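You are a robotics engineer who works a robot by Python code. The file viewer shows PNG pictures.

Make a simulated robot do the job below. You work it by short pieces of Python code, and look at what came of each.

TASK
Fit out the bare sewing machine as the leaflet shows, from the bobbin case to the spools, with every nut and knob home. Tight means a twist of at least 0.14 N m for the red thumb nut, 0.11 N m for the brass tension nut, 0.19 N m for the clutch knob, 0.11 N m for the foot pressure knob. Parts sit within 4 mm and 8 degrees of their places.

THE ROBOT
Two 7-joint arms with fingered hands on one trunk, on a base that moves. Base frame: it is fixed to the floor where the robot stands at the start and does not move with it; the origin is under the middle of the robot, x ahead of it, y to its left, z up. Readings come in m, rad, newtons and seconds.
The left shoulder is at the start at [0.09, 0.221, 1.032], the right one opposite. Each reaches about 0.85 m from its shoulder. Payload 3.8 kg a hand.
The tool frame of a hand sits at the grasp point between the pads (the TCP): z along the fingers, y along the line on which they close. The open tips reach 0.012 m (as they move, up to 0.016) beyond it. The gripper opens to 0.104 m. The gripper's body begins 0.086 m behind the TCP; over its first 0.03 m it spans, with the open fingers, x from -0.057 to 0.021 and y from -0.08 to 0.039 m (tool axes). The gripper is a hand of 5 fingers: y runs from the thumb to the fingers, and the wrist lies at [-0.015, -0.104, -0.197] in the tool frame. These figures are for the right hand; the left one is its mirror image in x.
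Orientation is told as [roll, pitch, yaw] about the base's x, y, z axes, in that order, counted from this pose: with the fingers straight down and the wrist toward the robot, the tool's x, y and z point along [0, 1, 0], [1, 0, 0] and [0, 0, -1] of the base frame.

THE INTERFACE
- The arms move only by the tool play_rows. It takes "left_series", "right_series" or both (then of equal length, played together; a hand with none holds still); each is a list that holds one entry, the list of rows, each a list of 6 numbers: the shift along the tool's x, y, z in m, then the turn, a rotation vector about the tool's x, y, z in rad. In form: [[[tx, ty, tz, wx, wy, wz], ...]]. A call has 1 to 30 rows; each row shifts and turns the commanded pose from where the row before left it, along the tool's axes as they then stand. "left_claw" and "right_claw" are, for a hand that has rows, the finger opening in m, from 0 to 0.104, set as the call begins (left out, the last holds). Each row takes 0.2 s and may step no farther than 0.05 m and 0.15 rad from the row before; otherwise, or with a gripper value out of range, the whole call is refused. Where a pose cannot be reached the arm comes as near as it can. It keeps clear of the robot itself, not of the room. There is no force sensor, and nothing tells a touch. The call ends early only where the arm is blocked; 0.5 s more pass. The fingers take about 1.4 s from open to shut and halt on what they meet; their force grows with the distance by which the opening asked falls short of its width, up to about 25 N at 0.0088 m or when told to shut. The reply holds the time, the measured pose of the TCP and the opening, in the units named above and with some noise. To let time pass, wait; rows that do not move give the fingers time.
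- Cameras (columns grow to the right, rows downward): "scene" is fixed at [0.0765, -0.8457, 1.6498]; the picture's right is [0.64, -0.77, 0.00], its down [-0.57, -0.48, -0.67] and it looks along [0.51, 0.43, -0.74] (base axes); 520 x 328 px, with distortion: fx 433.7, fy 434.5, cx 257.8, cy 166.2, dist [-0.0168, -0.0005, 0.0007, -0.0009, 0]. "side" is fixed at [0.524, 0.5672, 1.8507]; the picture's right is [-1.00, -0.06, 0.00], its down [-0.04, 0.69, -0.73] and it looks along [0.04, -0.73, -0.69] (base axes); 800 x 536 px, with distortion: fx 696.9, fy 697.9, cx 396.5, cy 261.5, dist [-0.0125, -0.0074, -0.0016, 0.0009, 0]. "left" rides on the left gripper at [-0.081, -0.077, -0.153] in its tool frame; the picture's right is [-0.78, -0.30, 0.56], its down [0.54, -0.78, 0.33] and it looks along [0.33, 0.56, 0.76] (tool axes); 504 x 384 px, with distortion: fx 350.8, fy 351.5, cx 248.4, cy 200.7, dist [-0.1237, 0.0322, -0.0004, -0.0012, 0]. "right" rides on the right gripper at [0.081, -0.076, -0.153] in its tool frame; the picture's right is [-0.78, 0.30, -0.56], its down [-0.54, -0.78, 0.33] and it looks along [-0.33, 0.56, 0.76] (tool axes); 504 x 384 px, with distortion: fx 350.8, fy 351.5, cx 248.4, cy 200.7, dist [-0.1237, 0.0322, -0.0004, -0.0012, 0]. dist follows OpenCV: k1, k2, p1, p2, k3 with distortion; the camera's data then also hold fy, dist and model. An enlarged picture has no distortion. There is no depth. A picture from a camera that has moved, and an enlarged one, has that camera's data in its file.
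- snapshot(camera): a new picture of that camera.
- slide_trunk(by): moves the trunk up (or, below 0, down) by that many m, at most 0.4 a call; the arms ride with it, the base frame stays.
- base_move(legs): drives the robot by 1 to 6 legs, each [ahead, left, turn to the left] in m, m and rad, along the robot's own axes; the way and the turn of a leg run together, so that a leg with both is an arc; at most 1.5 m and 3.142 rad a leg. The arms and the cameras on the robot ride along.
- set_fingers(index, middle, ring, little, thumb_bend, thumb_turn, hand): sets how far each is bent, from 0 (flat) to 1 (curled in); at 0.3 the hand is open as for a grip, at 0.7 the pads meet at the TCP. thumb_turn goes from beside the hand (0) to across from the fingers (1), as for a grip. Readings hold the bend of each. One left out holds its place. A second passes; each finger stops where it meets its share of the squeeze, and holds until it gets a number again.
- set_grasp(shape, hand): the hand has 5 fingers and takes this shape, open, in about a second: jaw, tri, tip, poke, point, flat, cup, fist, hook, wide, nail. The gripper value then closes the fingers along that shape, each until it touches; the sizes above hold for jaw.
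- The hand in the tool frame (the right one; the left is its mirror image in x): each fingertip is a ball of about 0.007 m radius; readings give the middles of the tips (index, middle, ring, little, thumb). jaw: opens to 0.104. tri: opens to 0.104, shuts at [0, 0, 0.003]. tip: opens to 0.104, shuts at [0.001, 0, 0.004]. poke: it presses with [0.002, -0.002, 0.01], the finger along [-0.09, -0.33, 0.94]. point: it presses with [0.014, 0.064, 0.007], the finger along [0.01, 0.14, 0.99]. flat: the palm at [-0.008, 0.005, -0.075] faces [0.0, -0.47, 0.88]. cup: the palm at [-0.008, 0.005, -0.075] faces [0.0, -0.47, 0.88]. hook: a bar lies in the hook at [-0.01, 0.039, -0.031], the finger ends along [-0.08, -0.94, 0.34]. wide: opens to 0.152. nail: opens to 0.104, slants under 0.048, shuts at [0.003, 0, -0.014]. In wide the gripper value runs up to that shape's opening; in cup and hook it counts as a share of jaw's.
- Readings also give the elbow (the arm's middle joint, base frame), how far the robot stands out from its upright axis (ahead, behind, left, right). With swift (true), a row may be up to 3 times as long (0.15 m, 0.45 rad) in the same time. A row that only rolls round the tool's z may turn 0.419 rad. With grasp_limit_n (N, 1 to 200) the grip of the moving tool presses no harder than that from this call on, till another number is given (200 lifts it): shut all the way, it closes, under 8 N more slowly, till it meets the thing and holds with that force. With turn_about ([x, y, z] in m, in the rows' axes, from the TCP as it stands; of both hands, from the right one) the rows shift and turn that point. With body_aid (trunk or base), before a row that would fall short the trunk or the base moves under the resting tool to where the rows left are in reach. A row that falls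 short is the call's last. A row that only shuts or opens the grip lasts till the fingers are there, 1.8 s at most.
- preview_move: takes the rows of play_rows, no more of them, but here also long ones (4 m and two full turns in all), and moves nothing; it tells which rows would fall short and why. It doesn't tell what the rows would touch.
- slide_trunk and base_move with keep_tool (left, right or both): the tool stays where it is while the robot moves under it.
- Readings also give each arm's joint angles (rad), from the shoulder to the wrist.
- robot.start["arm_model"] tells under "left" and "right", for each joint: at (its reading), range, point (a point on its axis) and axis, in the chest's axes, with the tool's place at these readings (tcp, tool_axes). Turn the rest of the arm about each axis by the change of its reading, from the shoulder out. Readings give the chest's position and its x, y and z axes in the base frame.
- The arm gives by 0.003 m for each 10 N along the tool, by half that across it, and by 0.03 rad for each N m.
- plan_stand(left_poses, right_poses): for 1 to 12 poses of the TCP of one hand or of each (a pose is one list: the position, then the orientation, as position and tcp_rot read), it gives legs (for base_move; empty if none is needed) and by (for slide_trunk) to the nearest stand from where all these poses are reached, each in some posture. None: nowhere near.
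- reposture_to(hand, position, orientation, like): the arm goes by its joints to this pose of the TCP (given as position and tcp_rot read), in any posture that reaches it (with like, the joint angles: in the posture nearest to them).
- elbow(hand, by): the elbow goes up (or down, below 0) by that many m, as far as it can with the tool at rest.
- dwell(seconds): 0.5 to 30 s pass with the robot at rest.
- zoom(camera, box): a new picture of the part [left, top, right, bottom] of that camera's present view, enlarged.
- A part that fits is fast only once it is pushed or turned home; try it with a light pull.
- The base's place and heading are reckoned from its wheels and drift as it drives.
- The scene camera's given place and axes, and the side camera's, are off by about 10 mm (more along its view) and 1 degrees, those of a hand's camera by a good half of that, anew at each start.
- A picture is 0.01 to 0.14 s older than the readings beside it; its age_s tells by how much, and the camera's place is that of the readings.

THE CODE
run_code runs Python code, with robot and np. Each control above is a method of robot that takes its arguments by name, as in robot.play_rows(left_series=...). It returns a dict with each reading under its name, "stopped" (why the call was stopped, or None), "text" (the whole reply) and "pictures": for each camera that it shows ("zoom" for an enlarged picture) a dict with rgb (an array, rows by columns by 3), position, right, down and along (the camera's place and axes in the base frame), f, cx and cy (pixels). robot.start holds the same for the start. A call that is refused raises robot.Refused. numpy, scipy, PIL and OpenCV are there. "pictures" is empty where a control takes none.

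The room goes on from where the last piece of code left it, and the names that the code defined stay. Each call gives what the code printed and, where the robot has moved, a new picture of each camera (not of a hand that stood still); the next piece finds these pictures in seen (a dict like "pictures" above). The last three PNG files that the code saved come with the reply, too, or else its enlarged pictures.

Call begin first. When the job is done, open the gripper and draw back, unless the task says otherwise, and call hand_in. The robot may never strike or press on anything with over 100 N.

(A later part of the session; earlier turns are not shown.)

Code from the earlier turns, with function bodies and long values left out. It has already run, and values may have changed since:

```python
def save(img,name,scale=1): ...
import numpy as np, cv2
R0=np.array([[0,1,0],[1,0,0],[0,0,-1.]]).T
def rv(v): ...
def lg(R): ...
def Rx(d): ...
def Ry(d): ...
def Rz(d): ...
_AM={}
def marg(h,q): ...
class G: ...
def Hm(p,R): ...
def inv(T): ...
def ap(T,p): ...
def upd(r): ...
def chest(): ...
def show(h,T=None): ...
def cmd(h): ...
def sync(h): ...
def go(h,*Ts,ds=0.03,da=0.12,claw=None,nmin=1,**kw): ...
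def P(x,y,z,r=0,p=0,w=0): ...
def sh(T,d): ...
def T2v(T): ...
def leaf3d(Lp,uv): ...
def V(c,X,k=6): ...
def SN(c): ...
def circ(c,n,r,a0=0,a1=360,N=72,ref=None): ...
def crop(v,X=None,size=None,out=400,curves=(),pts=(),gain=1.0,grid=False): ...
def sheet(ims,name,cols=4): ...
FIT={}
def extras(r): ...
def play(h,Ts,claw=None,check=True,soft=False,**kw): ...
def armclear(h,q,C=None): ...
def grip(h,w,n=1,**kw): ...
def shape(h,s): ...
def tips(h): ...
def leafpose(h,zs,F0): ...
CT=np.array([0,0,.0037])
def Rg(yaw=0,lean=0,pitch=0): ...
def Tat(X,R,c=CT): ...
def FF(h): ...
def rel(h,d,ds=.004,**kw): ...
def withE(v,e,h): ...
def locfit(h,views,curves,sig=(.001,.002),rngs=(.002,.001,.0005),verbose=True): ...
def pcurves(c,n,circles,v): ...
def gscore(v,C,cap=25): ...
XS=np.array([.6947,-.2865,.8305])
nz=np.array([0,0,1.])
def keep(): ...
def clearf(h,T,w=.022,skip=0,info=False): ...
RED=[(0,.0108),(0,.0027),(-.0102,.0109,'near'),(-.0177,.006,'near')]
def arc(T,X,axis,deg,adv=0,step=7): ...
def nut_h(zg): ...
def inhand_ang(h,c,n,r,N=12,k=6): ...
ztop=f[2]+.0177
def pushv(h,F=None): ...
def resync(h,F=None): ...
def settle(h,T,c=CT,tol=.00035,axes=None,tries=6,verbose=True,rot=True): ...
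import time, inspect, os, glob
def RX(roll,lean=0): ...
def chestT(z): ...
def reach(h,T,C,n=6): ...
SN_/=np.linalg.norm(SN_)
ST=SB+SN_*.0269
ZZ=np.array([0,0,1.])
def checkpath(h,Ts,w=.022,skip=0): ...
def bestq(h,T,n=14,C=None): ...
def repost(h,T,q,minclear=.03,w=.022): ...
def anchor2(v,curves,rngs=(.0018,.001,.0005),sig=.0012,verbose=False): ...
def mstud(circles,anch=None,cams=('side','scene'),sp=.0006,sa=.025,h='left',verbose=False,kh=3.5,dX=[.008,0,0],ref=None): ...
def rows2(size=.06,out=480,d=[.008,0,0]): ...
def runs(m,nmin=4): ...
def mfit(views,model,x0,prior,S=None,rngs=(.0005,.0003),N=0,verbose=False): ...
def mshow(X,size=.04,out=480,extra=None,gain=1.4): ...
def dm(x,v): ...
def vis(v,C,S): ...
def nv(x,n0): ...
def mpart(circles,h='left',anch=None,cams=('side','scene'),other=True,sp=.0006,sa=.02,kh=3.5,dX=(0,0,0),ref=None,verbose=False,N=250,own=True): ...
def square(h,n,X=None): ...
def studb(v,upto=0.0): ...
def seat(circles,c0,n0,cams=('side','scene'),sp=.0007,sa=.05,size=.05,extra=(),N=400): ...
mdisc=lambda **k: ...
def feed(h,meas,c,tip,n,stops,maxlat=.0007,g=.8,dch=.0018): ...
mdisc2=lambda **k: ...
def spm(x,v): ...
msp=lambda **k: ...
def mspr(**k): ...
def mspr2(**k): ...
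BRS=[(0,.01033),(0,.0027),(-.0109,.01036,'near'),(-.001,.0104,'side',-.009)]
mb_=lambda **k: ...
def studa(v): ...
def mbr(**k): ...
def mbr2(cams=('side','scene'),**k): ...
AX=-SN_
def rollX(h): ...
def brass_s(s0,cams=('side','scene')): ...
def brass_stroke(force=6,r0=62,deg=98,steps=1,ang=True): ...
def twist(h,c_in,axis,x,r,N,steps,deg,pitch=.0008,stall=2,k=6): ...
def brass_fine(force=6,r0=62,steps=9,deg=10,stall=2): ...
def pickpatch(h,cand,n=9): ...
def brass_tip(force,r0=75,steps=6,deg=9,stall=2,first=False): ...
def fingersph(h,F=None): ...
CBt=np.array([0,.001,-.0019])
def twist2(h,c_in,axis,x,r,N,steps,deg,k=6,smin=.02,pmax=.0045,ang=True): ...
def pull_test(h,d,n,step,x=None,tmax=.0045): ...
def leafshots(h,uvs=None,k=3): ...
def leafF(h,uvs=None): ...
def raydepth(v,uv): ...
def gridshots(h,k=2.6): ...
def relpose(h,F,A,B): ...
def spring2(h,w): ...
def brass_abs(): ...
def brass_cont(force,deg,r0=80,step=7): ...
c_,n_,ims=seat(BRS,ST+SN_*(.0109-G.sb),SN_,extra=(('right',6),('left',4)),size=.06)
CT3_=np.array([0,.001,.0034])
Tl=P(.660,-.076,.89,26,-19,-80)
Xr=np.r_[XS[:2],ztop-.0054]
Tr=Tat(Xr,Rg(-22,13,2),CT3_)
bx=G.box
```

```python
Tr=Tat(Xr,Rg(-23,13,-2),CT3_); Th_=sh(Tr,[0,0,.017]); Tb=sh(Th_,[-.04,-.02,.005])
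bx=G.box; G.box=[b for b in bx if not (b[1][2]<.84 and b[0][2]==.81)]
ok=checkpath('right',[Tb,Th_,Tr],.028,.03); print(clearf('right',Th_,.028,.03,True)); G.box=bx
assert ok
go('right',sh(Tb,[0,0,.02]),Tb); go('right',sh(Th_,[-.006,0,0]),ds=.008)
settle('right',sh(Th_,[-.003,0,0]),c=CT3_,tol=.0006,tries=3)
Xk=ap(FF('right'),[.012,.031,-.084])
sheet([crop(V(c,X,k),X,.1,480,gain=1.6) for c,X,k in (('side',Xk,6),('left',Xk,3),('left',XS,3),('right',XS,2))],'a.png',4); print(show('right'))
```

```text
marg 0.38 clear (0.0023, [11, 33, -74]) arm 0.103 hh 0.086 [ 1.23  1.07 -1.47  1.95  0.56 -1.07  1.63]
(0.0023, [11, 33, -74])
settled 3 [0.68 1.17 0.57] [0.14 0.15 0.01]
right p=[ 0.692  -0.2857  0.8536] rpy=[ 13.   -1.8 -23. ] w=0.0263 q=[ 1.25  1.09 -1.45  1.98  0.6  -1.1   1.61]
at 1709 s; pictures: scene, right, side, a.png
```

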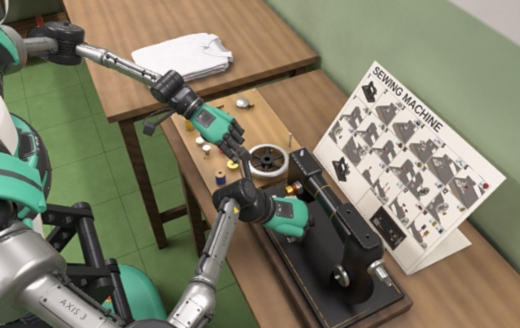

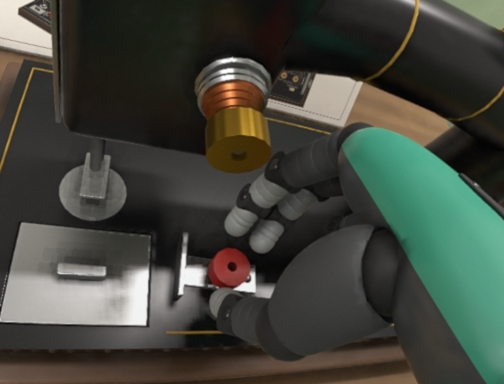

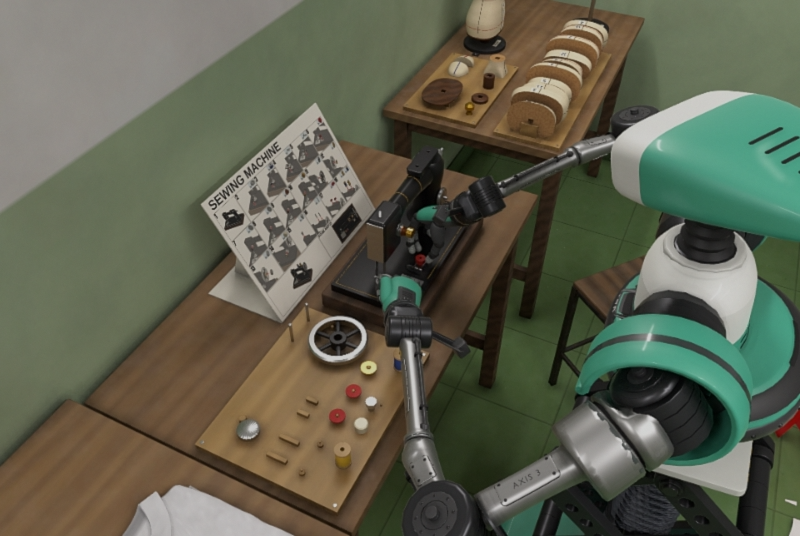

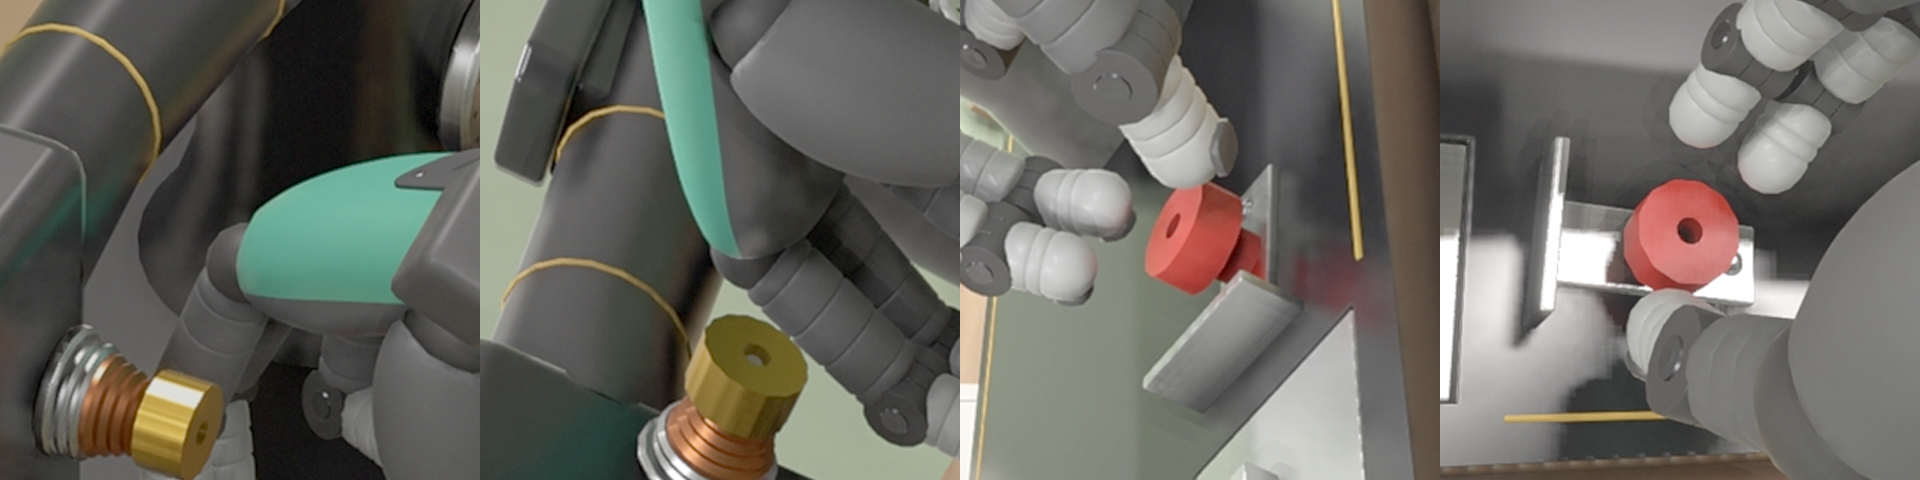

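```python
h='right'
def yawof(h): return np.degrees(np.arctan2(cmd(h)[1,1],cmd(h)[0,1]))
def red_abs():
    x=np.r_[XS[:2],ztop]; ao,_=inhand_ang('right',x,nz,.0108); y=FF('right')[:3,1]
    ab=(-np.degrees(np.arctan2(y[1],y[0]))-ao[0])%30; print('red abs cw',round(ab,1),ao[1]); return ab
def red_cont(force,deg,y0=-19):
    h='right'; T=Tat(Xr,Rg(y0,13,-2),CT3_)
    play(h,arc(cmd(h),ap(cmd(h),CT3_),ZZ,y0-yawof(h),0,7)); settle(h,T,c=CT3_,tol=.0004,tries=6); red_abs()
    grip(h,0.0,grasp_limit_n=force); upd(robot.dwell(seconds=.5)); im=[crop(V(h,XS,4),np.r_[XS[:2],ztop],.05,330,gain=1.3)]
    t=np.array(G.r[h+'_fingertips']); print(np.round(t[[0,1,4]]*1000,1).tolist(),np.round(pushv(h)*1000,1))
    play(h,arc(cmd(h),ap(cmd(h),CT3_),-ZZ,deg,0,7)); t=np.array(G.r[h+'_fingertips']); print(np.round(t[[0,1,4]]*1000,1).tolist(),np.round(pushv(h)*1000,1))
    im+=[crop(V(h,XS,4),np.r_[XS[:2],ztop],.05,330,gain=1.3),crop(V('left',XS,4),XS,.06,330,gain=1.3)]
    grip(h,.025); return im
go(h,Tr,ds=.004)
ims=red_cont(16,26)
play(h,arc(cmd(h),ap(cmd(h),CT3_),ZZ,-19-yawof(h),0,7)); red_abs(); sheet(ims,'a.png',6)
```

```text
settled 3 [ 0.33  0.19 -0.37] [-0.01 -0.07 -0.23]
red abs cw 15.8 0.094
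[[8.8, 14.1, 3.8], [-8.6, 14.3, 2.4], [-0.9, -13.1, 2.2]] [ 1.1 -1.2  0.5]
[[9.3, 11.5, 3.4], [-9.4, 15.4, 3.6], [-0.9, -13.1, 2.2]] [-1.  -2.2 -0.7]
red abs cw 16.3 0.096
at 1718 s; pictures: scene, right, side, a.png
```

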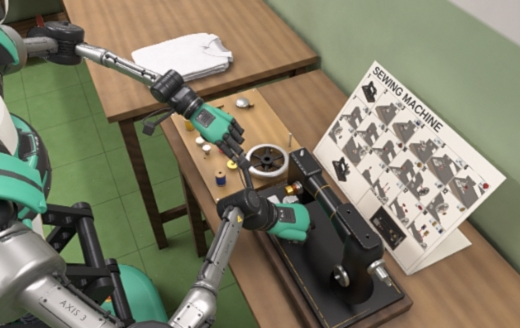

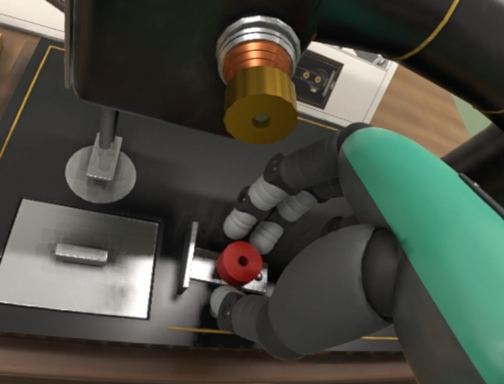

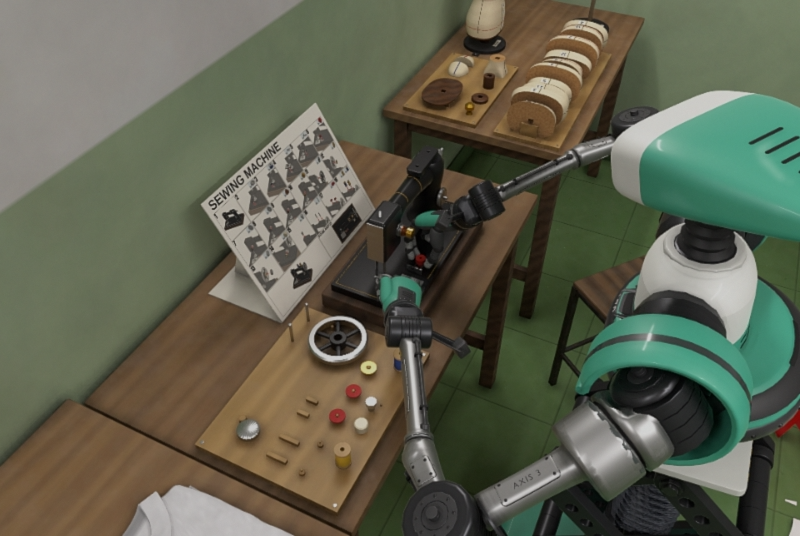

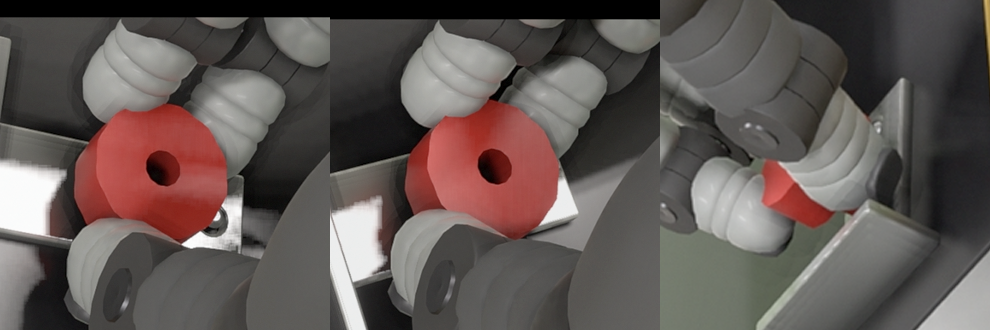

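```python
Xr=np.r_[XS[:2],ztop-.0064]
ims=red_cont(21,27,y0=-18)
play(h,arc(cmd(h),ap(cmd(h),CT3_),ZZ,-19-yawof(h),0,7)); red_abs(); sheet(ims,'a.png',6); print((nut_h(ztop)[2]-ztop)*1000)
```

```text
settled 3 [ 0.   -0.07  0.41] [ 0.17 -0.13  0.22]
red abs cw 16.8 0.092
[[8.9, 14.1, 3.0], [-9.3, 13.4, 3.8], [-1.5, -13.4, 2.7]] [-0.2  0.6  0.6]
[[9.3, 13.2, 3.7], [-7.4, 15.9, 3.9], [-5.5, -12.0, 2.2]] [-1.1 -1.5 -0.2]
red abs cw 16.2 0.092
-0.07073782596744849
at 1726 s; pictures: scene, side, a.png
```

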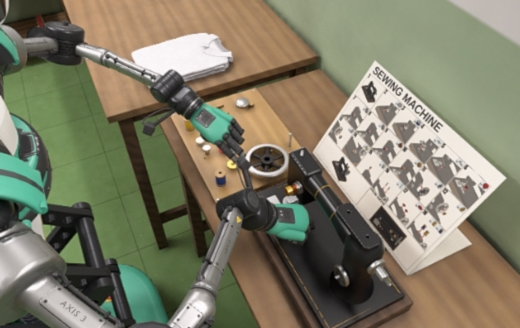

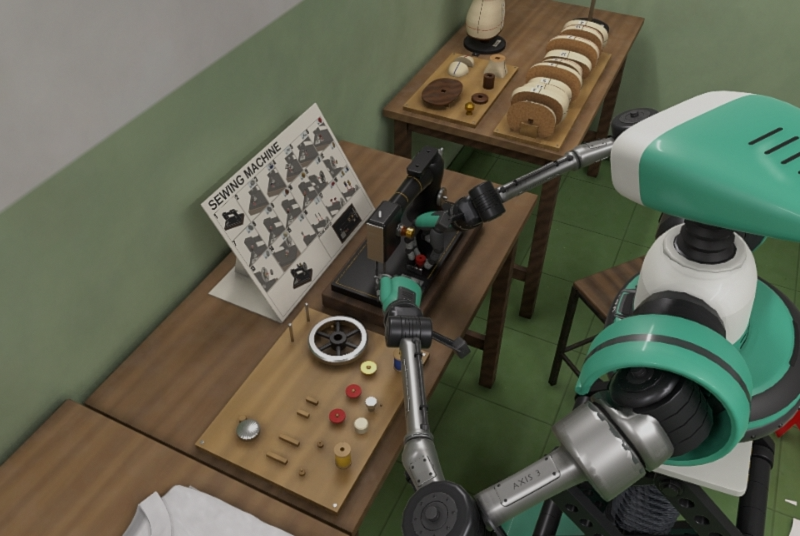

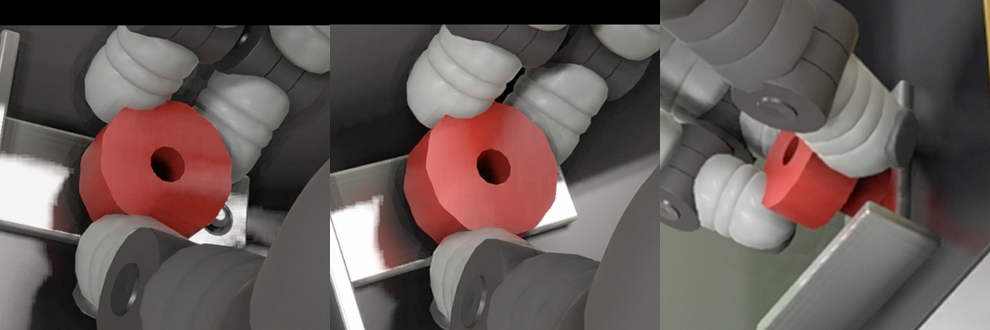

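```python
h='right'; rel(h,[-.001,0,.017],ds=.004); rel(h,[-.05,-.025,.01],ds=.012); rel(h,[-.03,-.02,.06],ds=.02)
print({k:G.r[k] for k in ('stands out','robot x, y, heading','trunk travel left (down, up)')}); print(T2v(G.W))
XH=np.array([.7535,-.51,.9543]); cw=np.array([.7638,-.0438,.797])
vs=[V('side',XH),V('scene',XH)]; vw=[V('side',cw),V('scene',cw,5)]
sheet([crop(v,XH,.08,650,gain=1.6) for v in vs]+[crop(v,cw-[0,0,.008],.14,650,gain=1.4) for v in vw],'a.png',2)
save(cv2.resize(SN('side')['rgb'],None,fx=2,fy=2,interpolation=cv2.INTER_CUBIC),'b.png')
```

```text
{'stands out': [0.541, 0.367, 0.482, 0.577], 'robot x, y, heading': [0.1098, -0.1242, -0.384], 'trunk travel left (down, up)': [-0.243, 0.213]}
[ 0.     0.     0.    -0.    -0.     0.391]
at 1730 s; pictures: scene, right, side, a.png, b.png
```

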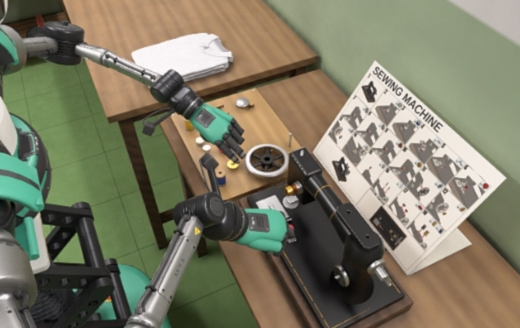

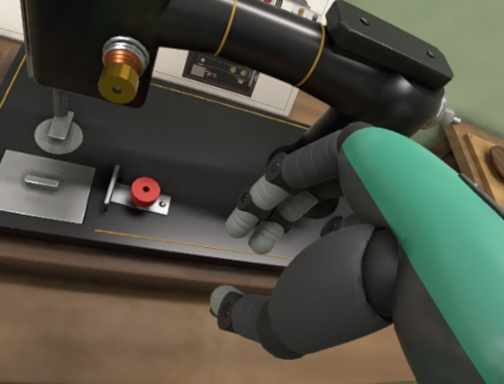

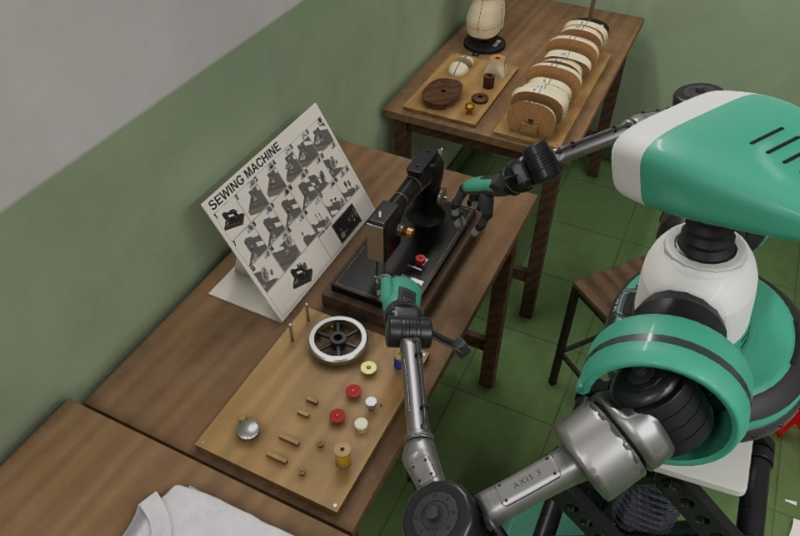

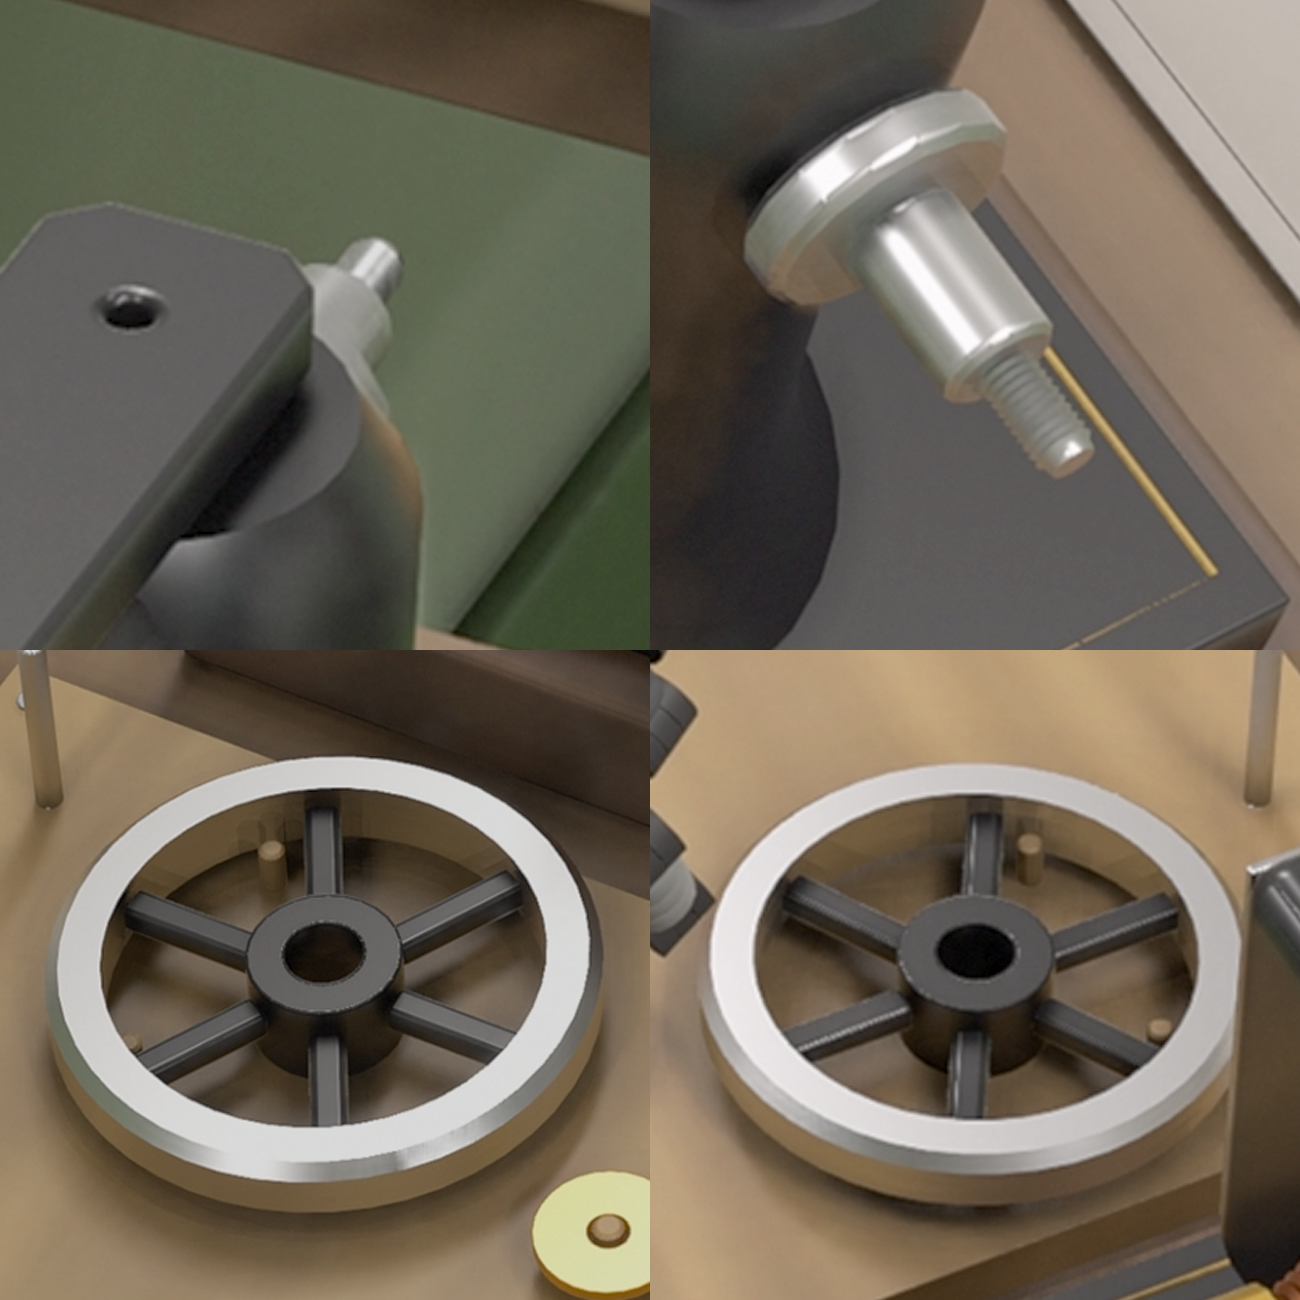

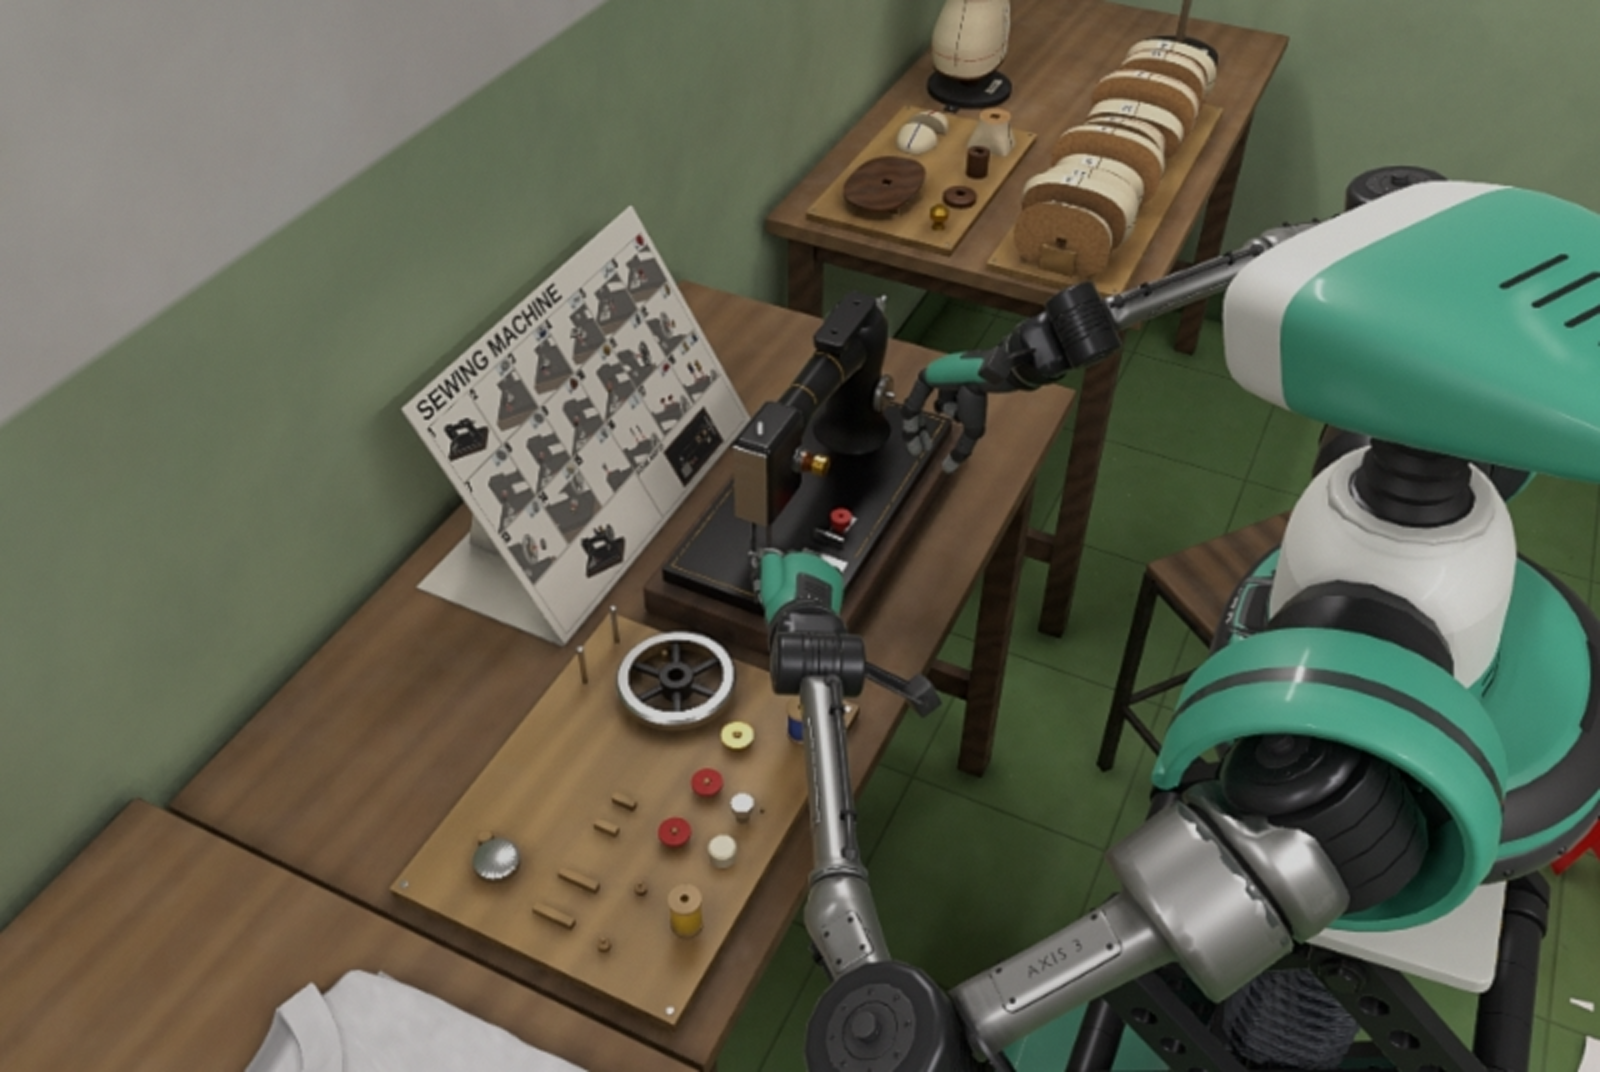

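```python
sv=SN('side')
def gp(u,v,z):
    d=np.array([(u/2-sv['cx'])/sv['f'],(v/2-sv['cy'])/sv['f'],1])@sv['T'][:3,:3].T; return np.round(sv['position']+d*(z-sv['position'][2])/d[2],3)
for nm,u,v,z in [('t2 corner',768,220,.762),('t2 edge',1140,298,.762),('t2 leg foot',1052,635,0),('t1 leg foot',972,772,0),('t1 corner',1075,390,.762),('t1 back',690,283,.762),('stool foot',1105,768,0),('blocks front',1060,280,.775),('blocks top',1070,205,.89),('tray2',950,250,.775)]: print(nm,gp(u,v,z))
def wm(x,v): return pcurves(x[:3],ZZ,[(0,x[3]),(0,x[4]),(-x[6],x[5],'near'),(-x[7],x[5],'near'),(x[8],x[9]),(x[8],x[10]),(-x[11],x[4],'far')],v)
x=mfit(vw,wm,np.r_[cw,.057,.048,.060,.003,.015,0,.0166,.0086,.018],[.0006]*3+[.001,.0005,.001,.001,.002,.001,.0005,.0005,.002],N=1500,rngs=(.001,.0005,.0003),verbose=True); print(np.round(x*1000,2))
sheet(mshow(cw-[0,0,.008],.14,950),'a.png',2); xw=x
```

```text
t2 corner [ 1.094 -0.907  0.762]
t2 edge [ 0.538 -0.951  0.762]
t2 leg foot [ 0.579 -1.002 -0.   ]
t1 leg foot [ 0.601 -0.654  0.   ]
t1 corner [ 0.556 -0.71   0.762]
t1 back [ 1.117 -0.708  0.762]
stool foot [ 0.408 -0.758  0.   ]
blocks front [ 0.647 -0.925  0.775]
blocks top [ 0.651 -0.929  0.89 ]
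tray2 [ 0.813 -0.93   0.775]
  fit [ 0.7638 -0.0438  0.7963  0.0569  0.0478  0.0598  0.0031  0.013   0.0003  0.0168  0.0085  0.0159] [(311, 375, 0.05), (268, 378, 0.09)]
[763.76 -43.77 796.3   56.91  47.76  59.85   3.09  13.02   0.27  16.82   8.52  15.87]
at 1730 s; pictures: a.png
```

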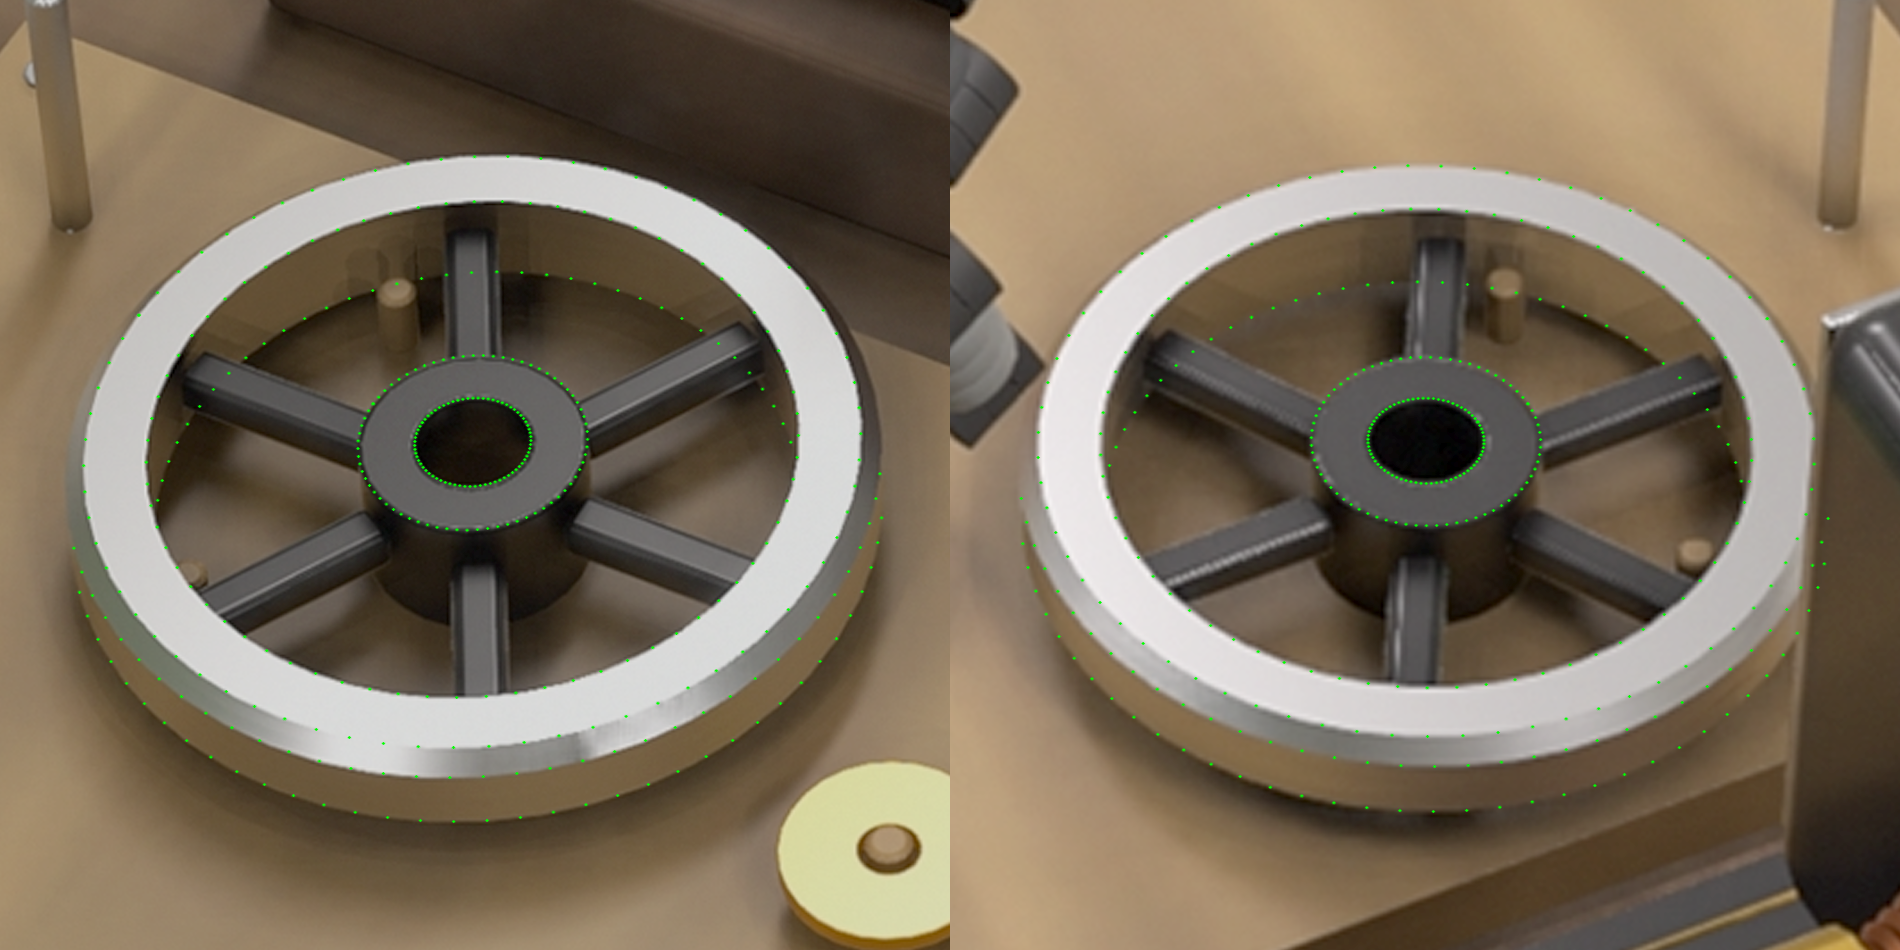

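```python
WC=xw[:3].copy(); WHL=[(0,.0569),(0,.0478),(-.0031,.05985,'near'),(-.013,.05985,'near'),(.0002,.0168),(.0002,.0085),(-.0159,.0478,'far')]
G.box.append(((.52,-1.9,0),(1.12,-.90,.78))); G.box.append(((.55,-1.5,0),(.76,-.92,.92)))
def baseT():
    x,y,a=G.r['robot x, y, heading']; return G.W@Hm([x,y,0],rv([0,0,a]))
def chestB(bx,by,yaw,z): return Hm([bx,by,0],Rz(yaw))@inv(baseT())@chestT(z)
def RY(roll,lean=0): return Ry(roll)@Rx(90)@R0@Ry(lean)
print(T2v(baseT()), RY(0).round(2), ap(chest(),_AM['right'][1][0]), ap(chest(),_AM['right'][1][1]))
SHT=np.array([.7535,-.5284,.9543])
def rollscan(h,C,X,c,rolls,Rf,q0s=None):
    out=[]
    for ro in rolls:
        T=Tat(X,Rf(ro),c); qs=reach(h,T,C,3)
        qs=[q for q in qs if armclear(h,q,C)>.02]
        out.append('  - ' if not qs else '%.2f'%max(marg(h,q) for q in qs))
    return ' '.join(out)
rolls=list(range(-120,121,30)); print(rolls); t0=time.time()
for bx,by,yaw in ((.15,-.07,0),(.22,-.07,0),(.17,-.16,0),(.24,-.16,0),(.24,-.16,-15)):
    for z in (1.05,1.17):
        print(bx,by,yaw,z,rollscan('right',chestB(bx,by,yaw,z),SHT+[0,-.02,0],CT,rolls,RY))
print(time.time()-t0)
```

```text
[ 0.1488 -0.073   0.      0.      0.      0.007 ] [[ 0.  1.  0.]
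 [ 0.  0.  1.]
 [ 1.  0. -0.]] [ 0.1968 -0.2233  1.1667] [ 0.1973 -0.2923  1.1667]
[-120, -90, -60, -30, 0, 30, 60, 90, 120]
0.15 -0.07 0 1.05   -    -    -    -  0.04 0.23   -    -    - 
0.15 -0.07 0 1.17   -    -    -    -    -    -    -    -    - 
0.22 -0.07 0 1.05   -    -    -  0.38 0.33 0.23 0.27   -    - 
0.22 -0.07 0 1.17   -    -    -    -    -    -    -    -    - 
0.17 -0.16 0 1.05   -    -  0.27 0.47 0.22 0.43 0.46 0.18   - 
0.17 -0.16 0 1.17   -    -    -    -  0.36 0.33 0.29   -    - 
0.24 -0.16 0 1.05   -    -  0.42 0.67 0.43 0.33 0.24 0.31   - 
0.24 -0.16 0 1.17   -    -    -  0.48 0.25 0.35 0.31 0.10   - 
0.24 -0.16 -15 1.05   -    -  0.38 0.59 0.27 0.42 0.51 0.27   - 
0.24 -0.16 -15 1.17   -    -    -    -  0.42 0.38 0.51   -    - 
8.536024570465088
at 1730 s; pictures: none, as the robot has not moved
```

```python
Tl=P(.70,.22,.93,0,0,-30); Tr=P(.68,-.09,.93,0,0,25)
assert checkpath('left',[sh(cmd('left'),[0,.05,.04]),Tl]); go('left',sh(cmd('left'),[0,.05,.04]),Tl)
assert checkpath('right',[sh(cmd('right'),[-.01,.1,.0]),Tr]); go('right',sh(cmd('right'),[-.01,.1,.0]),Tr)
def bmove(X,Y,yaw=0,keep='both'):
    D=inv(baseT())@Hm([X,Y,0],Rz(yaw)); leg=[float(D[0,3]),float(D[1,3]),float(lg(D[:3,:3])[2])]
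    r=upd(robot.base_move(legs=[leg],**({'keep_tool':keep} if keep else {}))); print(r['stopped'],extras(r)); upd(robot.dwell(seconds=.5))
    sync('left');sync('right'); print(T2v(baseT()),G.r['stands out']); print(show('left'));print(show('right'))
bmove(.195,-.115)
```

```text
marg 0.49 clear (0.0866, [0, -18, 4]) arm 0.194 hh 0.203 [ 1.22  1.2  -1.12  1.74  1.44 -0.96 -0.04]
marg 0.14 clear (0.0336, [-45, 31, -62]) arm 0.153 hh 0.183 [ 1.48  0.64 -1.44  1.85  0.94 -1.16  0.85]
None {}
[ 0.1958 -0.1141  0.      0.      0.      0.003 ] [0.557, 0.336, 0.572, 0.407]
left p=[0.7005 0.2198 0.9285] rpy=[ -0.1  -0.3 -30.2] w=0.0106 q=[ 1.13  1.43 -1.09  1.86  1.56 -0.88 -0.14]
right p=[ 0.6786 -0.0905  0.9286] rpy=[-0.1  0.2 24.9] w=0.0253 q=[ 1.48  0.55 -1.48  1.95  0.86 -1.26  1.02]
at 1739 s; pictures: scene, right, left, side
```

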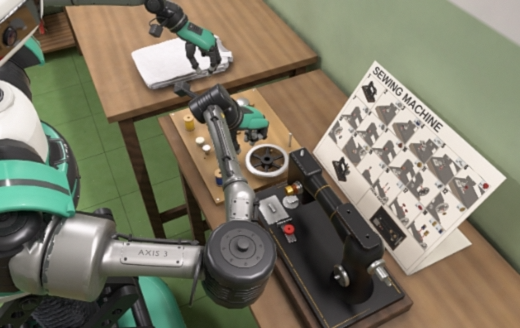

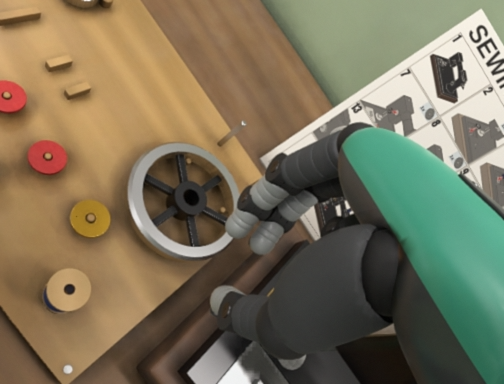

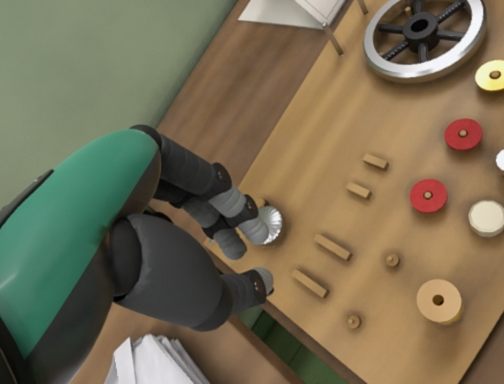

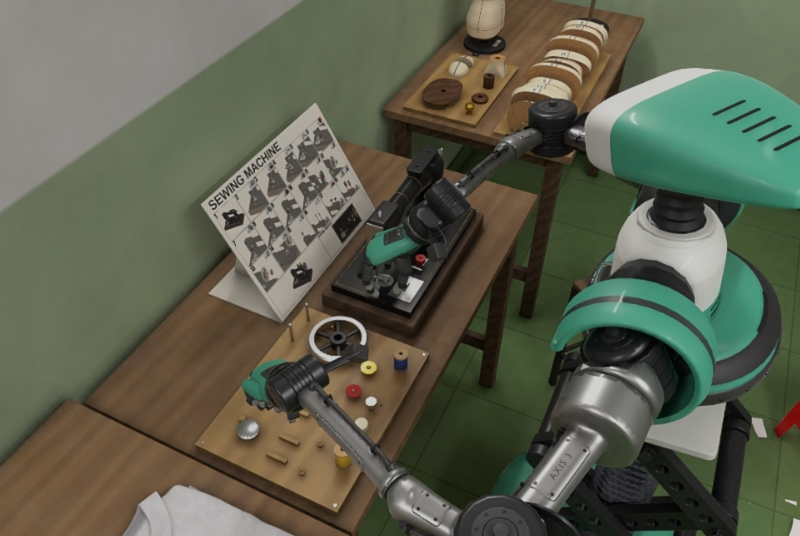

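```python
bmove(.24,-.16)
src='''
def locall(h,names,k=3.5):
    vs_=[V(h,FIT[n][:3],k) for n in names]; cs_=[[circ(FIT[n][:3],ZZ,FIT[n][3])] for n in names]
    best=None
    f=lambda e:sum(gscore(withE(v,e,h),C[0]) for v,C in zip(vs_,cs_))
    for v in vs_: gscore(v,circ([0,0,0],ZZ,.01))
    g=np.arange(-.008,.0081,.001); sc,a,b=max((f(np.array([a,b,0,0,0,0])),a,b) for a in g for b in g)
    e0=np.array([a,b,0,0,0,0]); v2=[withE(v,e0,h) for v in vs_]
    e=locfit(h,v2,cs_,sig=(.003,.005)); return withE(v2[0],e,h)['F'],vs_[0]['F']
'''
open('lib39.py','w').write(src); exec(src)
FIT['wheel']=np.r_[WC,.0569,.0478]
res={}
for h,names in (('right',['wheel','washer','felt1','felt2']),('left',['wheel','felt1','felt2'])):
    Ft,Ff=locall(h,names); res[h]=(Ft,Ff); print(h,np.round((Ft[:3,3]-Ff[:3,3])*1000,2),np.round(np.degrees(lg(Ft[:3,:3]@Ff[:3,:3].T)),3))
zs=[V('right',X,3) for X in leaf3d(G.Lp,np.array([[120,150],[150,350],[250,200.]]))]
Fl=leafpose('right',zs,zs[0]['F']); Ff=zs[0]['F']; print('leaf',np.round((Fl[:3,3]-Ff[:3,3])*1000,2),np.round(np.degrees(lg(Fl[:3,:3]@Ff[:3,:3].T)),3))
```

```text
None {}
[ 0.2453 -0.1622  0.      0.      0.      0.001 ] [0.511, 0.356, 0.575, 0.362]
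left p=[0.7008 0.2185 0.9285] rpy=[  0.1  -0.2 -30.3] w=0.0106 q=[ 1.08  1.64 -1.11  1.93  1.75 -0.79 -0.32]
right p=[ 0.6791 -0.0916  0.9297] rpy=[-0.2  0.2 24.8] w=0.0253 q=[ 1.47  0.42 -1.49  2.    0.8  -1.38  1.17]
  loc [-0.54 -0.53  0.01] [ 0.08 -0.11 -0.06] [(51, 53), (39, 72), (72, 72), (46, 46)]
right [-1.54  1.47  0.01] [ 0.084 -0.111 -0.055]
  loc [0.46 0.1  0.28] [ 0.05  0.11 -0.1 ] [(49, 49), (69, 72), (71, 72)]
left [-1.54  1.1   0.28] [ 0.046  0.113 -0.103]
leaf [-1.12  1.34 -0.34] [ 0.041 -0.117 -0.083]
at 1741 s; pictures: scene, side, 3893_zoom.png, 3894_zoom.png, 3895_zoom.png
```

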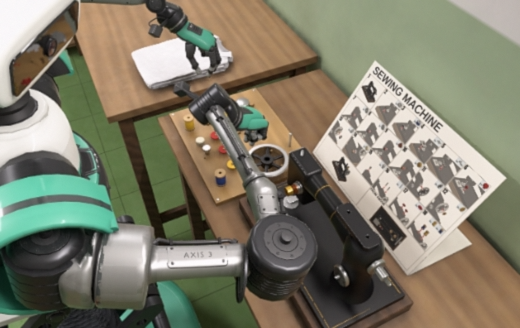

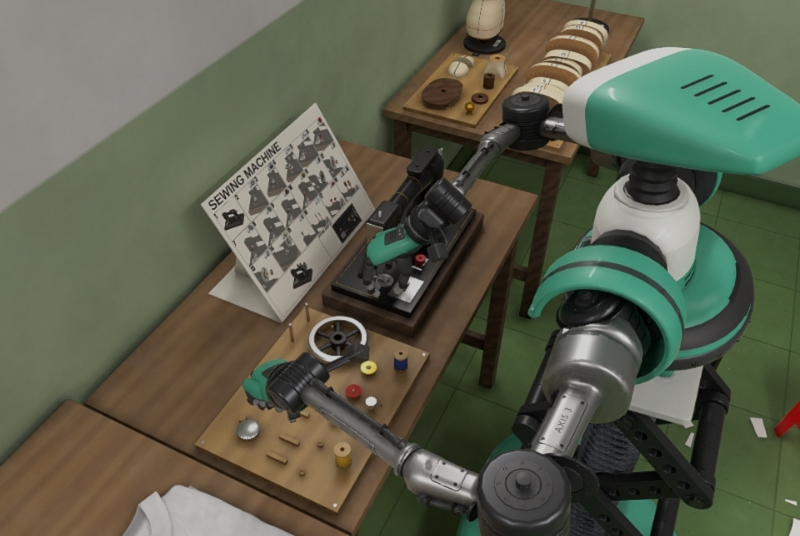

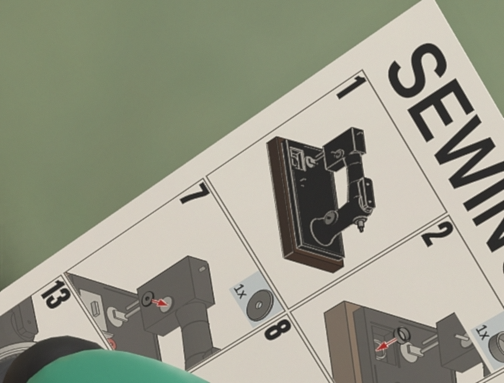

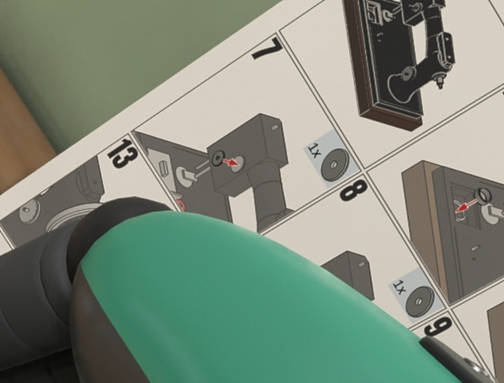

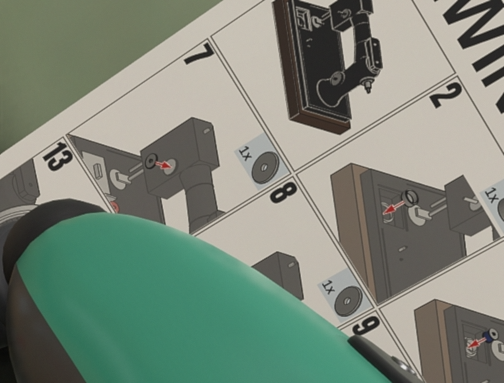

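```python
def fixW(d,yaw,X):
    R=Rz(yaw); X=np.array(X,float); G.W=Hm(X+np.array(d)-R@X,R)@G.W
fixW([-.00145,.0013,0],-.07,[.69,.06,0]); resync('left'); resync('right'); keep()
vs=[V('side',XH),V('scene',XH)]
NY=np.array([0,-1.,0])
def shm(x,v):
    n=nv(x,NY); c=x[:3]
    cs=[(-.0012,x[5],'side',-.011),(-x[7]-.0012,x[6],'side',-.018 if v['cam']!='side' else -.006),(-.001,x[5],'far'),(0,x[5]-.001,'far')]
    if v['cam']!='side': cs+=[(-x[7]-.001,x[6],'near'),(-x[8],x[6],'near'),(-x[8],x[9],'far'),(0,x[5]-.001,'near')]
    else: cs+=[(-x[7]-.001,x[6],'far')]
    return pcurves(c,n,cs,v)
x=mfit(vs,shm,np.r_[SHT,0,0,.004,.0078,.015,.037,.017],[.0008]*3+[.00005]*2+[.0003,.0003,.001,.001,.0007],N=2500,rngs=(.0006,.0004,.0003),verbose=True); print(np.round(x*1000,2)); xs=x
sheet(mshow(SHT+[0,.018,0],.07,900),'a.png',2)
shape('right','wide')
for w in (.15,.135,.12,.11):
    grip('right',w); upd(robot.dwell(seconds=.5)); print(w,G.r['right_grip_width'],tips('right'))
```

```text
fit [ 0.7543 -0.5294  0.9534  0.0002 -0.0007  0.0031  0.0072  0.0135  0.0347  0.017 ] [(27, 133, 0.37), (160, 222, 0.06)]
[ 754.31 -529.39  953.39    0.21   -0.74    3.1     7.18   13.54   34.67   16.98]
0.15 0.1495 [[6.5, 82.0, -12.8], [-11.4, 81.5, -12.0], [-27.8, 81.2, -16.0], [-45.2, 75.4, -34.9], [-0.5, -83.0, -14.3]]
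0.135 0.1342 [[6.1, 74.1, -6.9], [-10.9, 75.2, -5.3], [-28.4, 75.1, -10.3], [-43.8, 70.6, -30.8], [-0.4, -74.4, -6.7]]
0.12 0.1204 [[5.8, 67.2, -2.2], [-11.0, 67.0, -1.2], [-26.4, 67.7, -4.3], [-43.0, 64.1, -25.2], [-0.3, -66.2, -3.1]]
0.11 0.1091 [[6.9, 62.0, 1.0], [-10.7, 61.6, 1.5], [-26.8, 62.1, -0.6], [-43.0, 59.7, -21.4], [0.2, -62.7, -0.3]]
at 1748 s; pictures: scene, right, side, a.png
```

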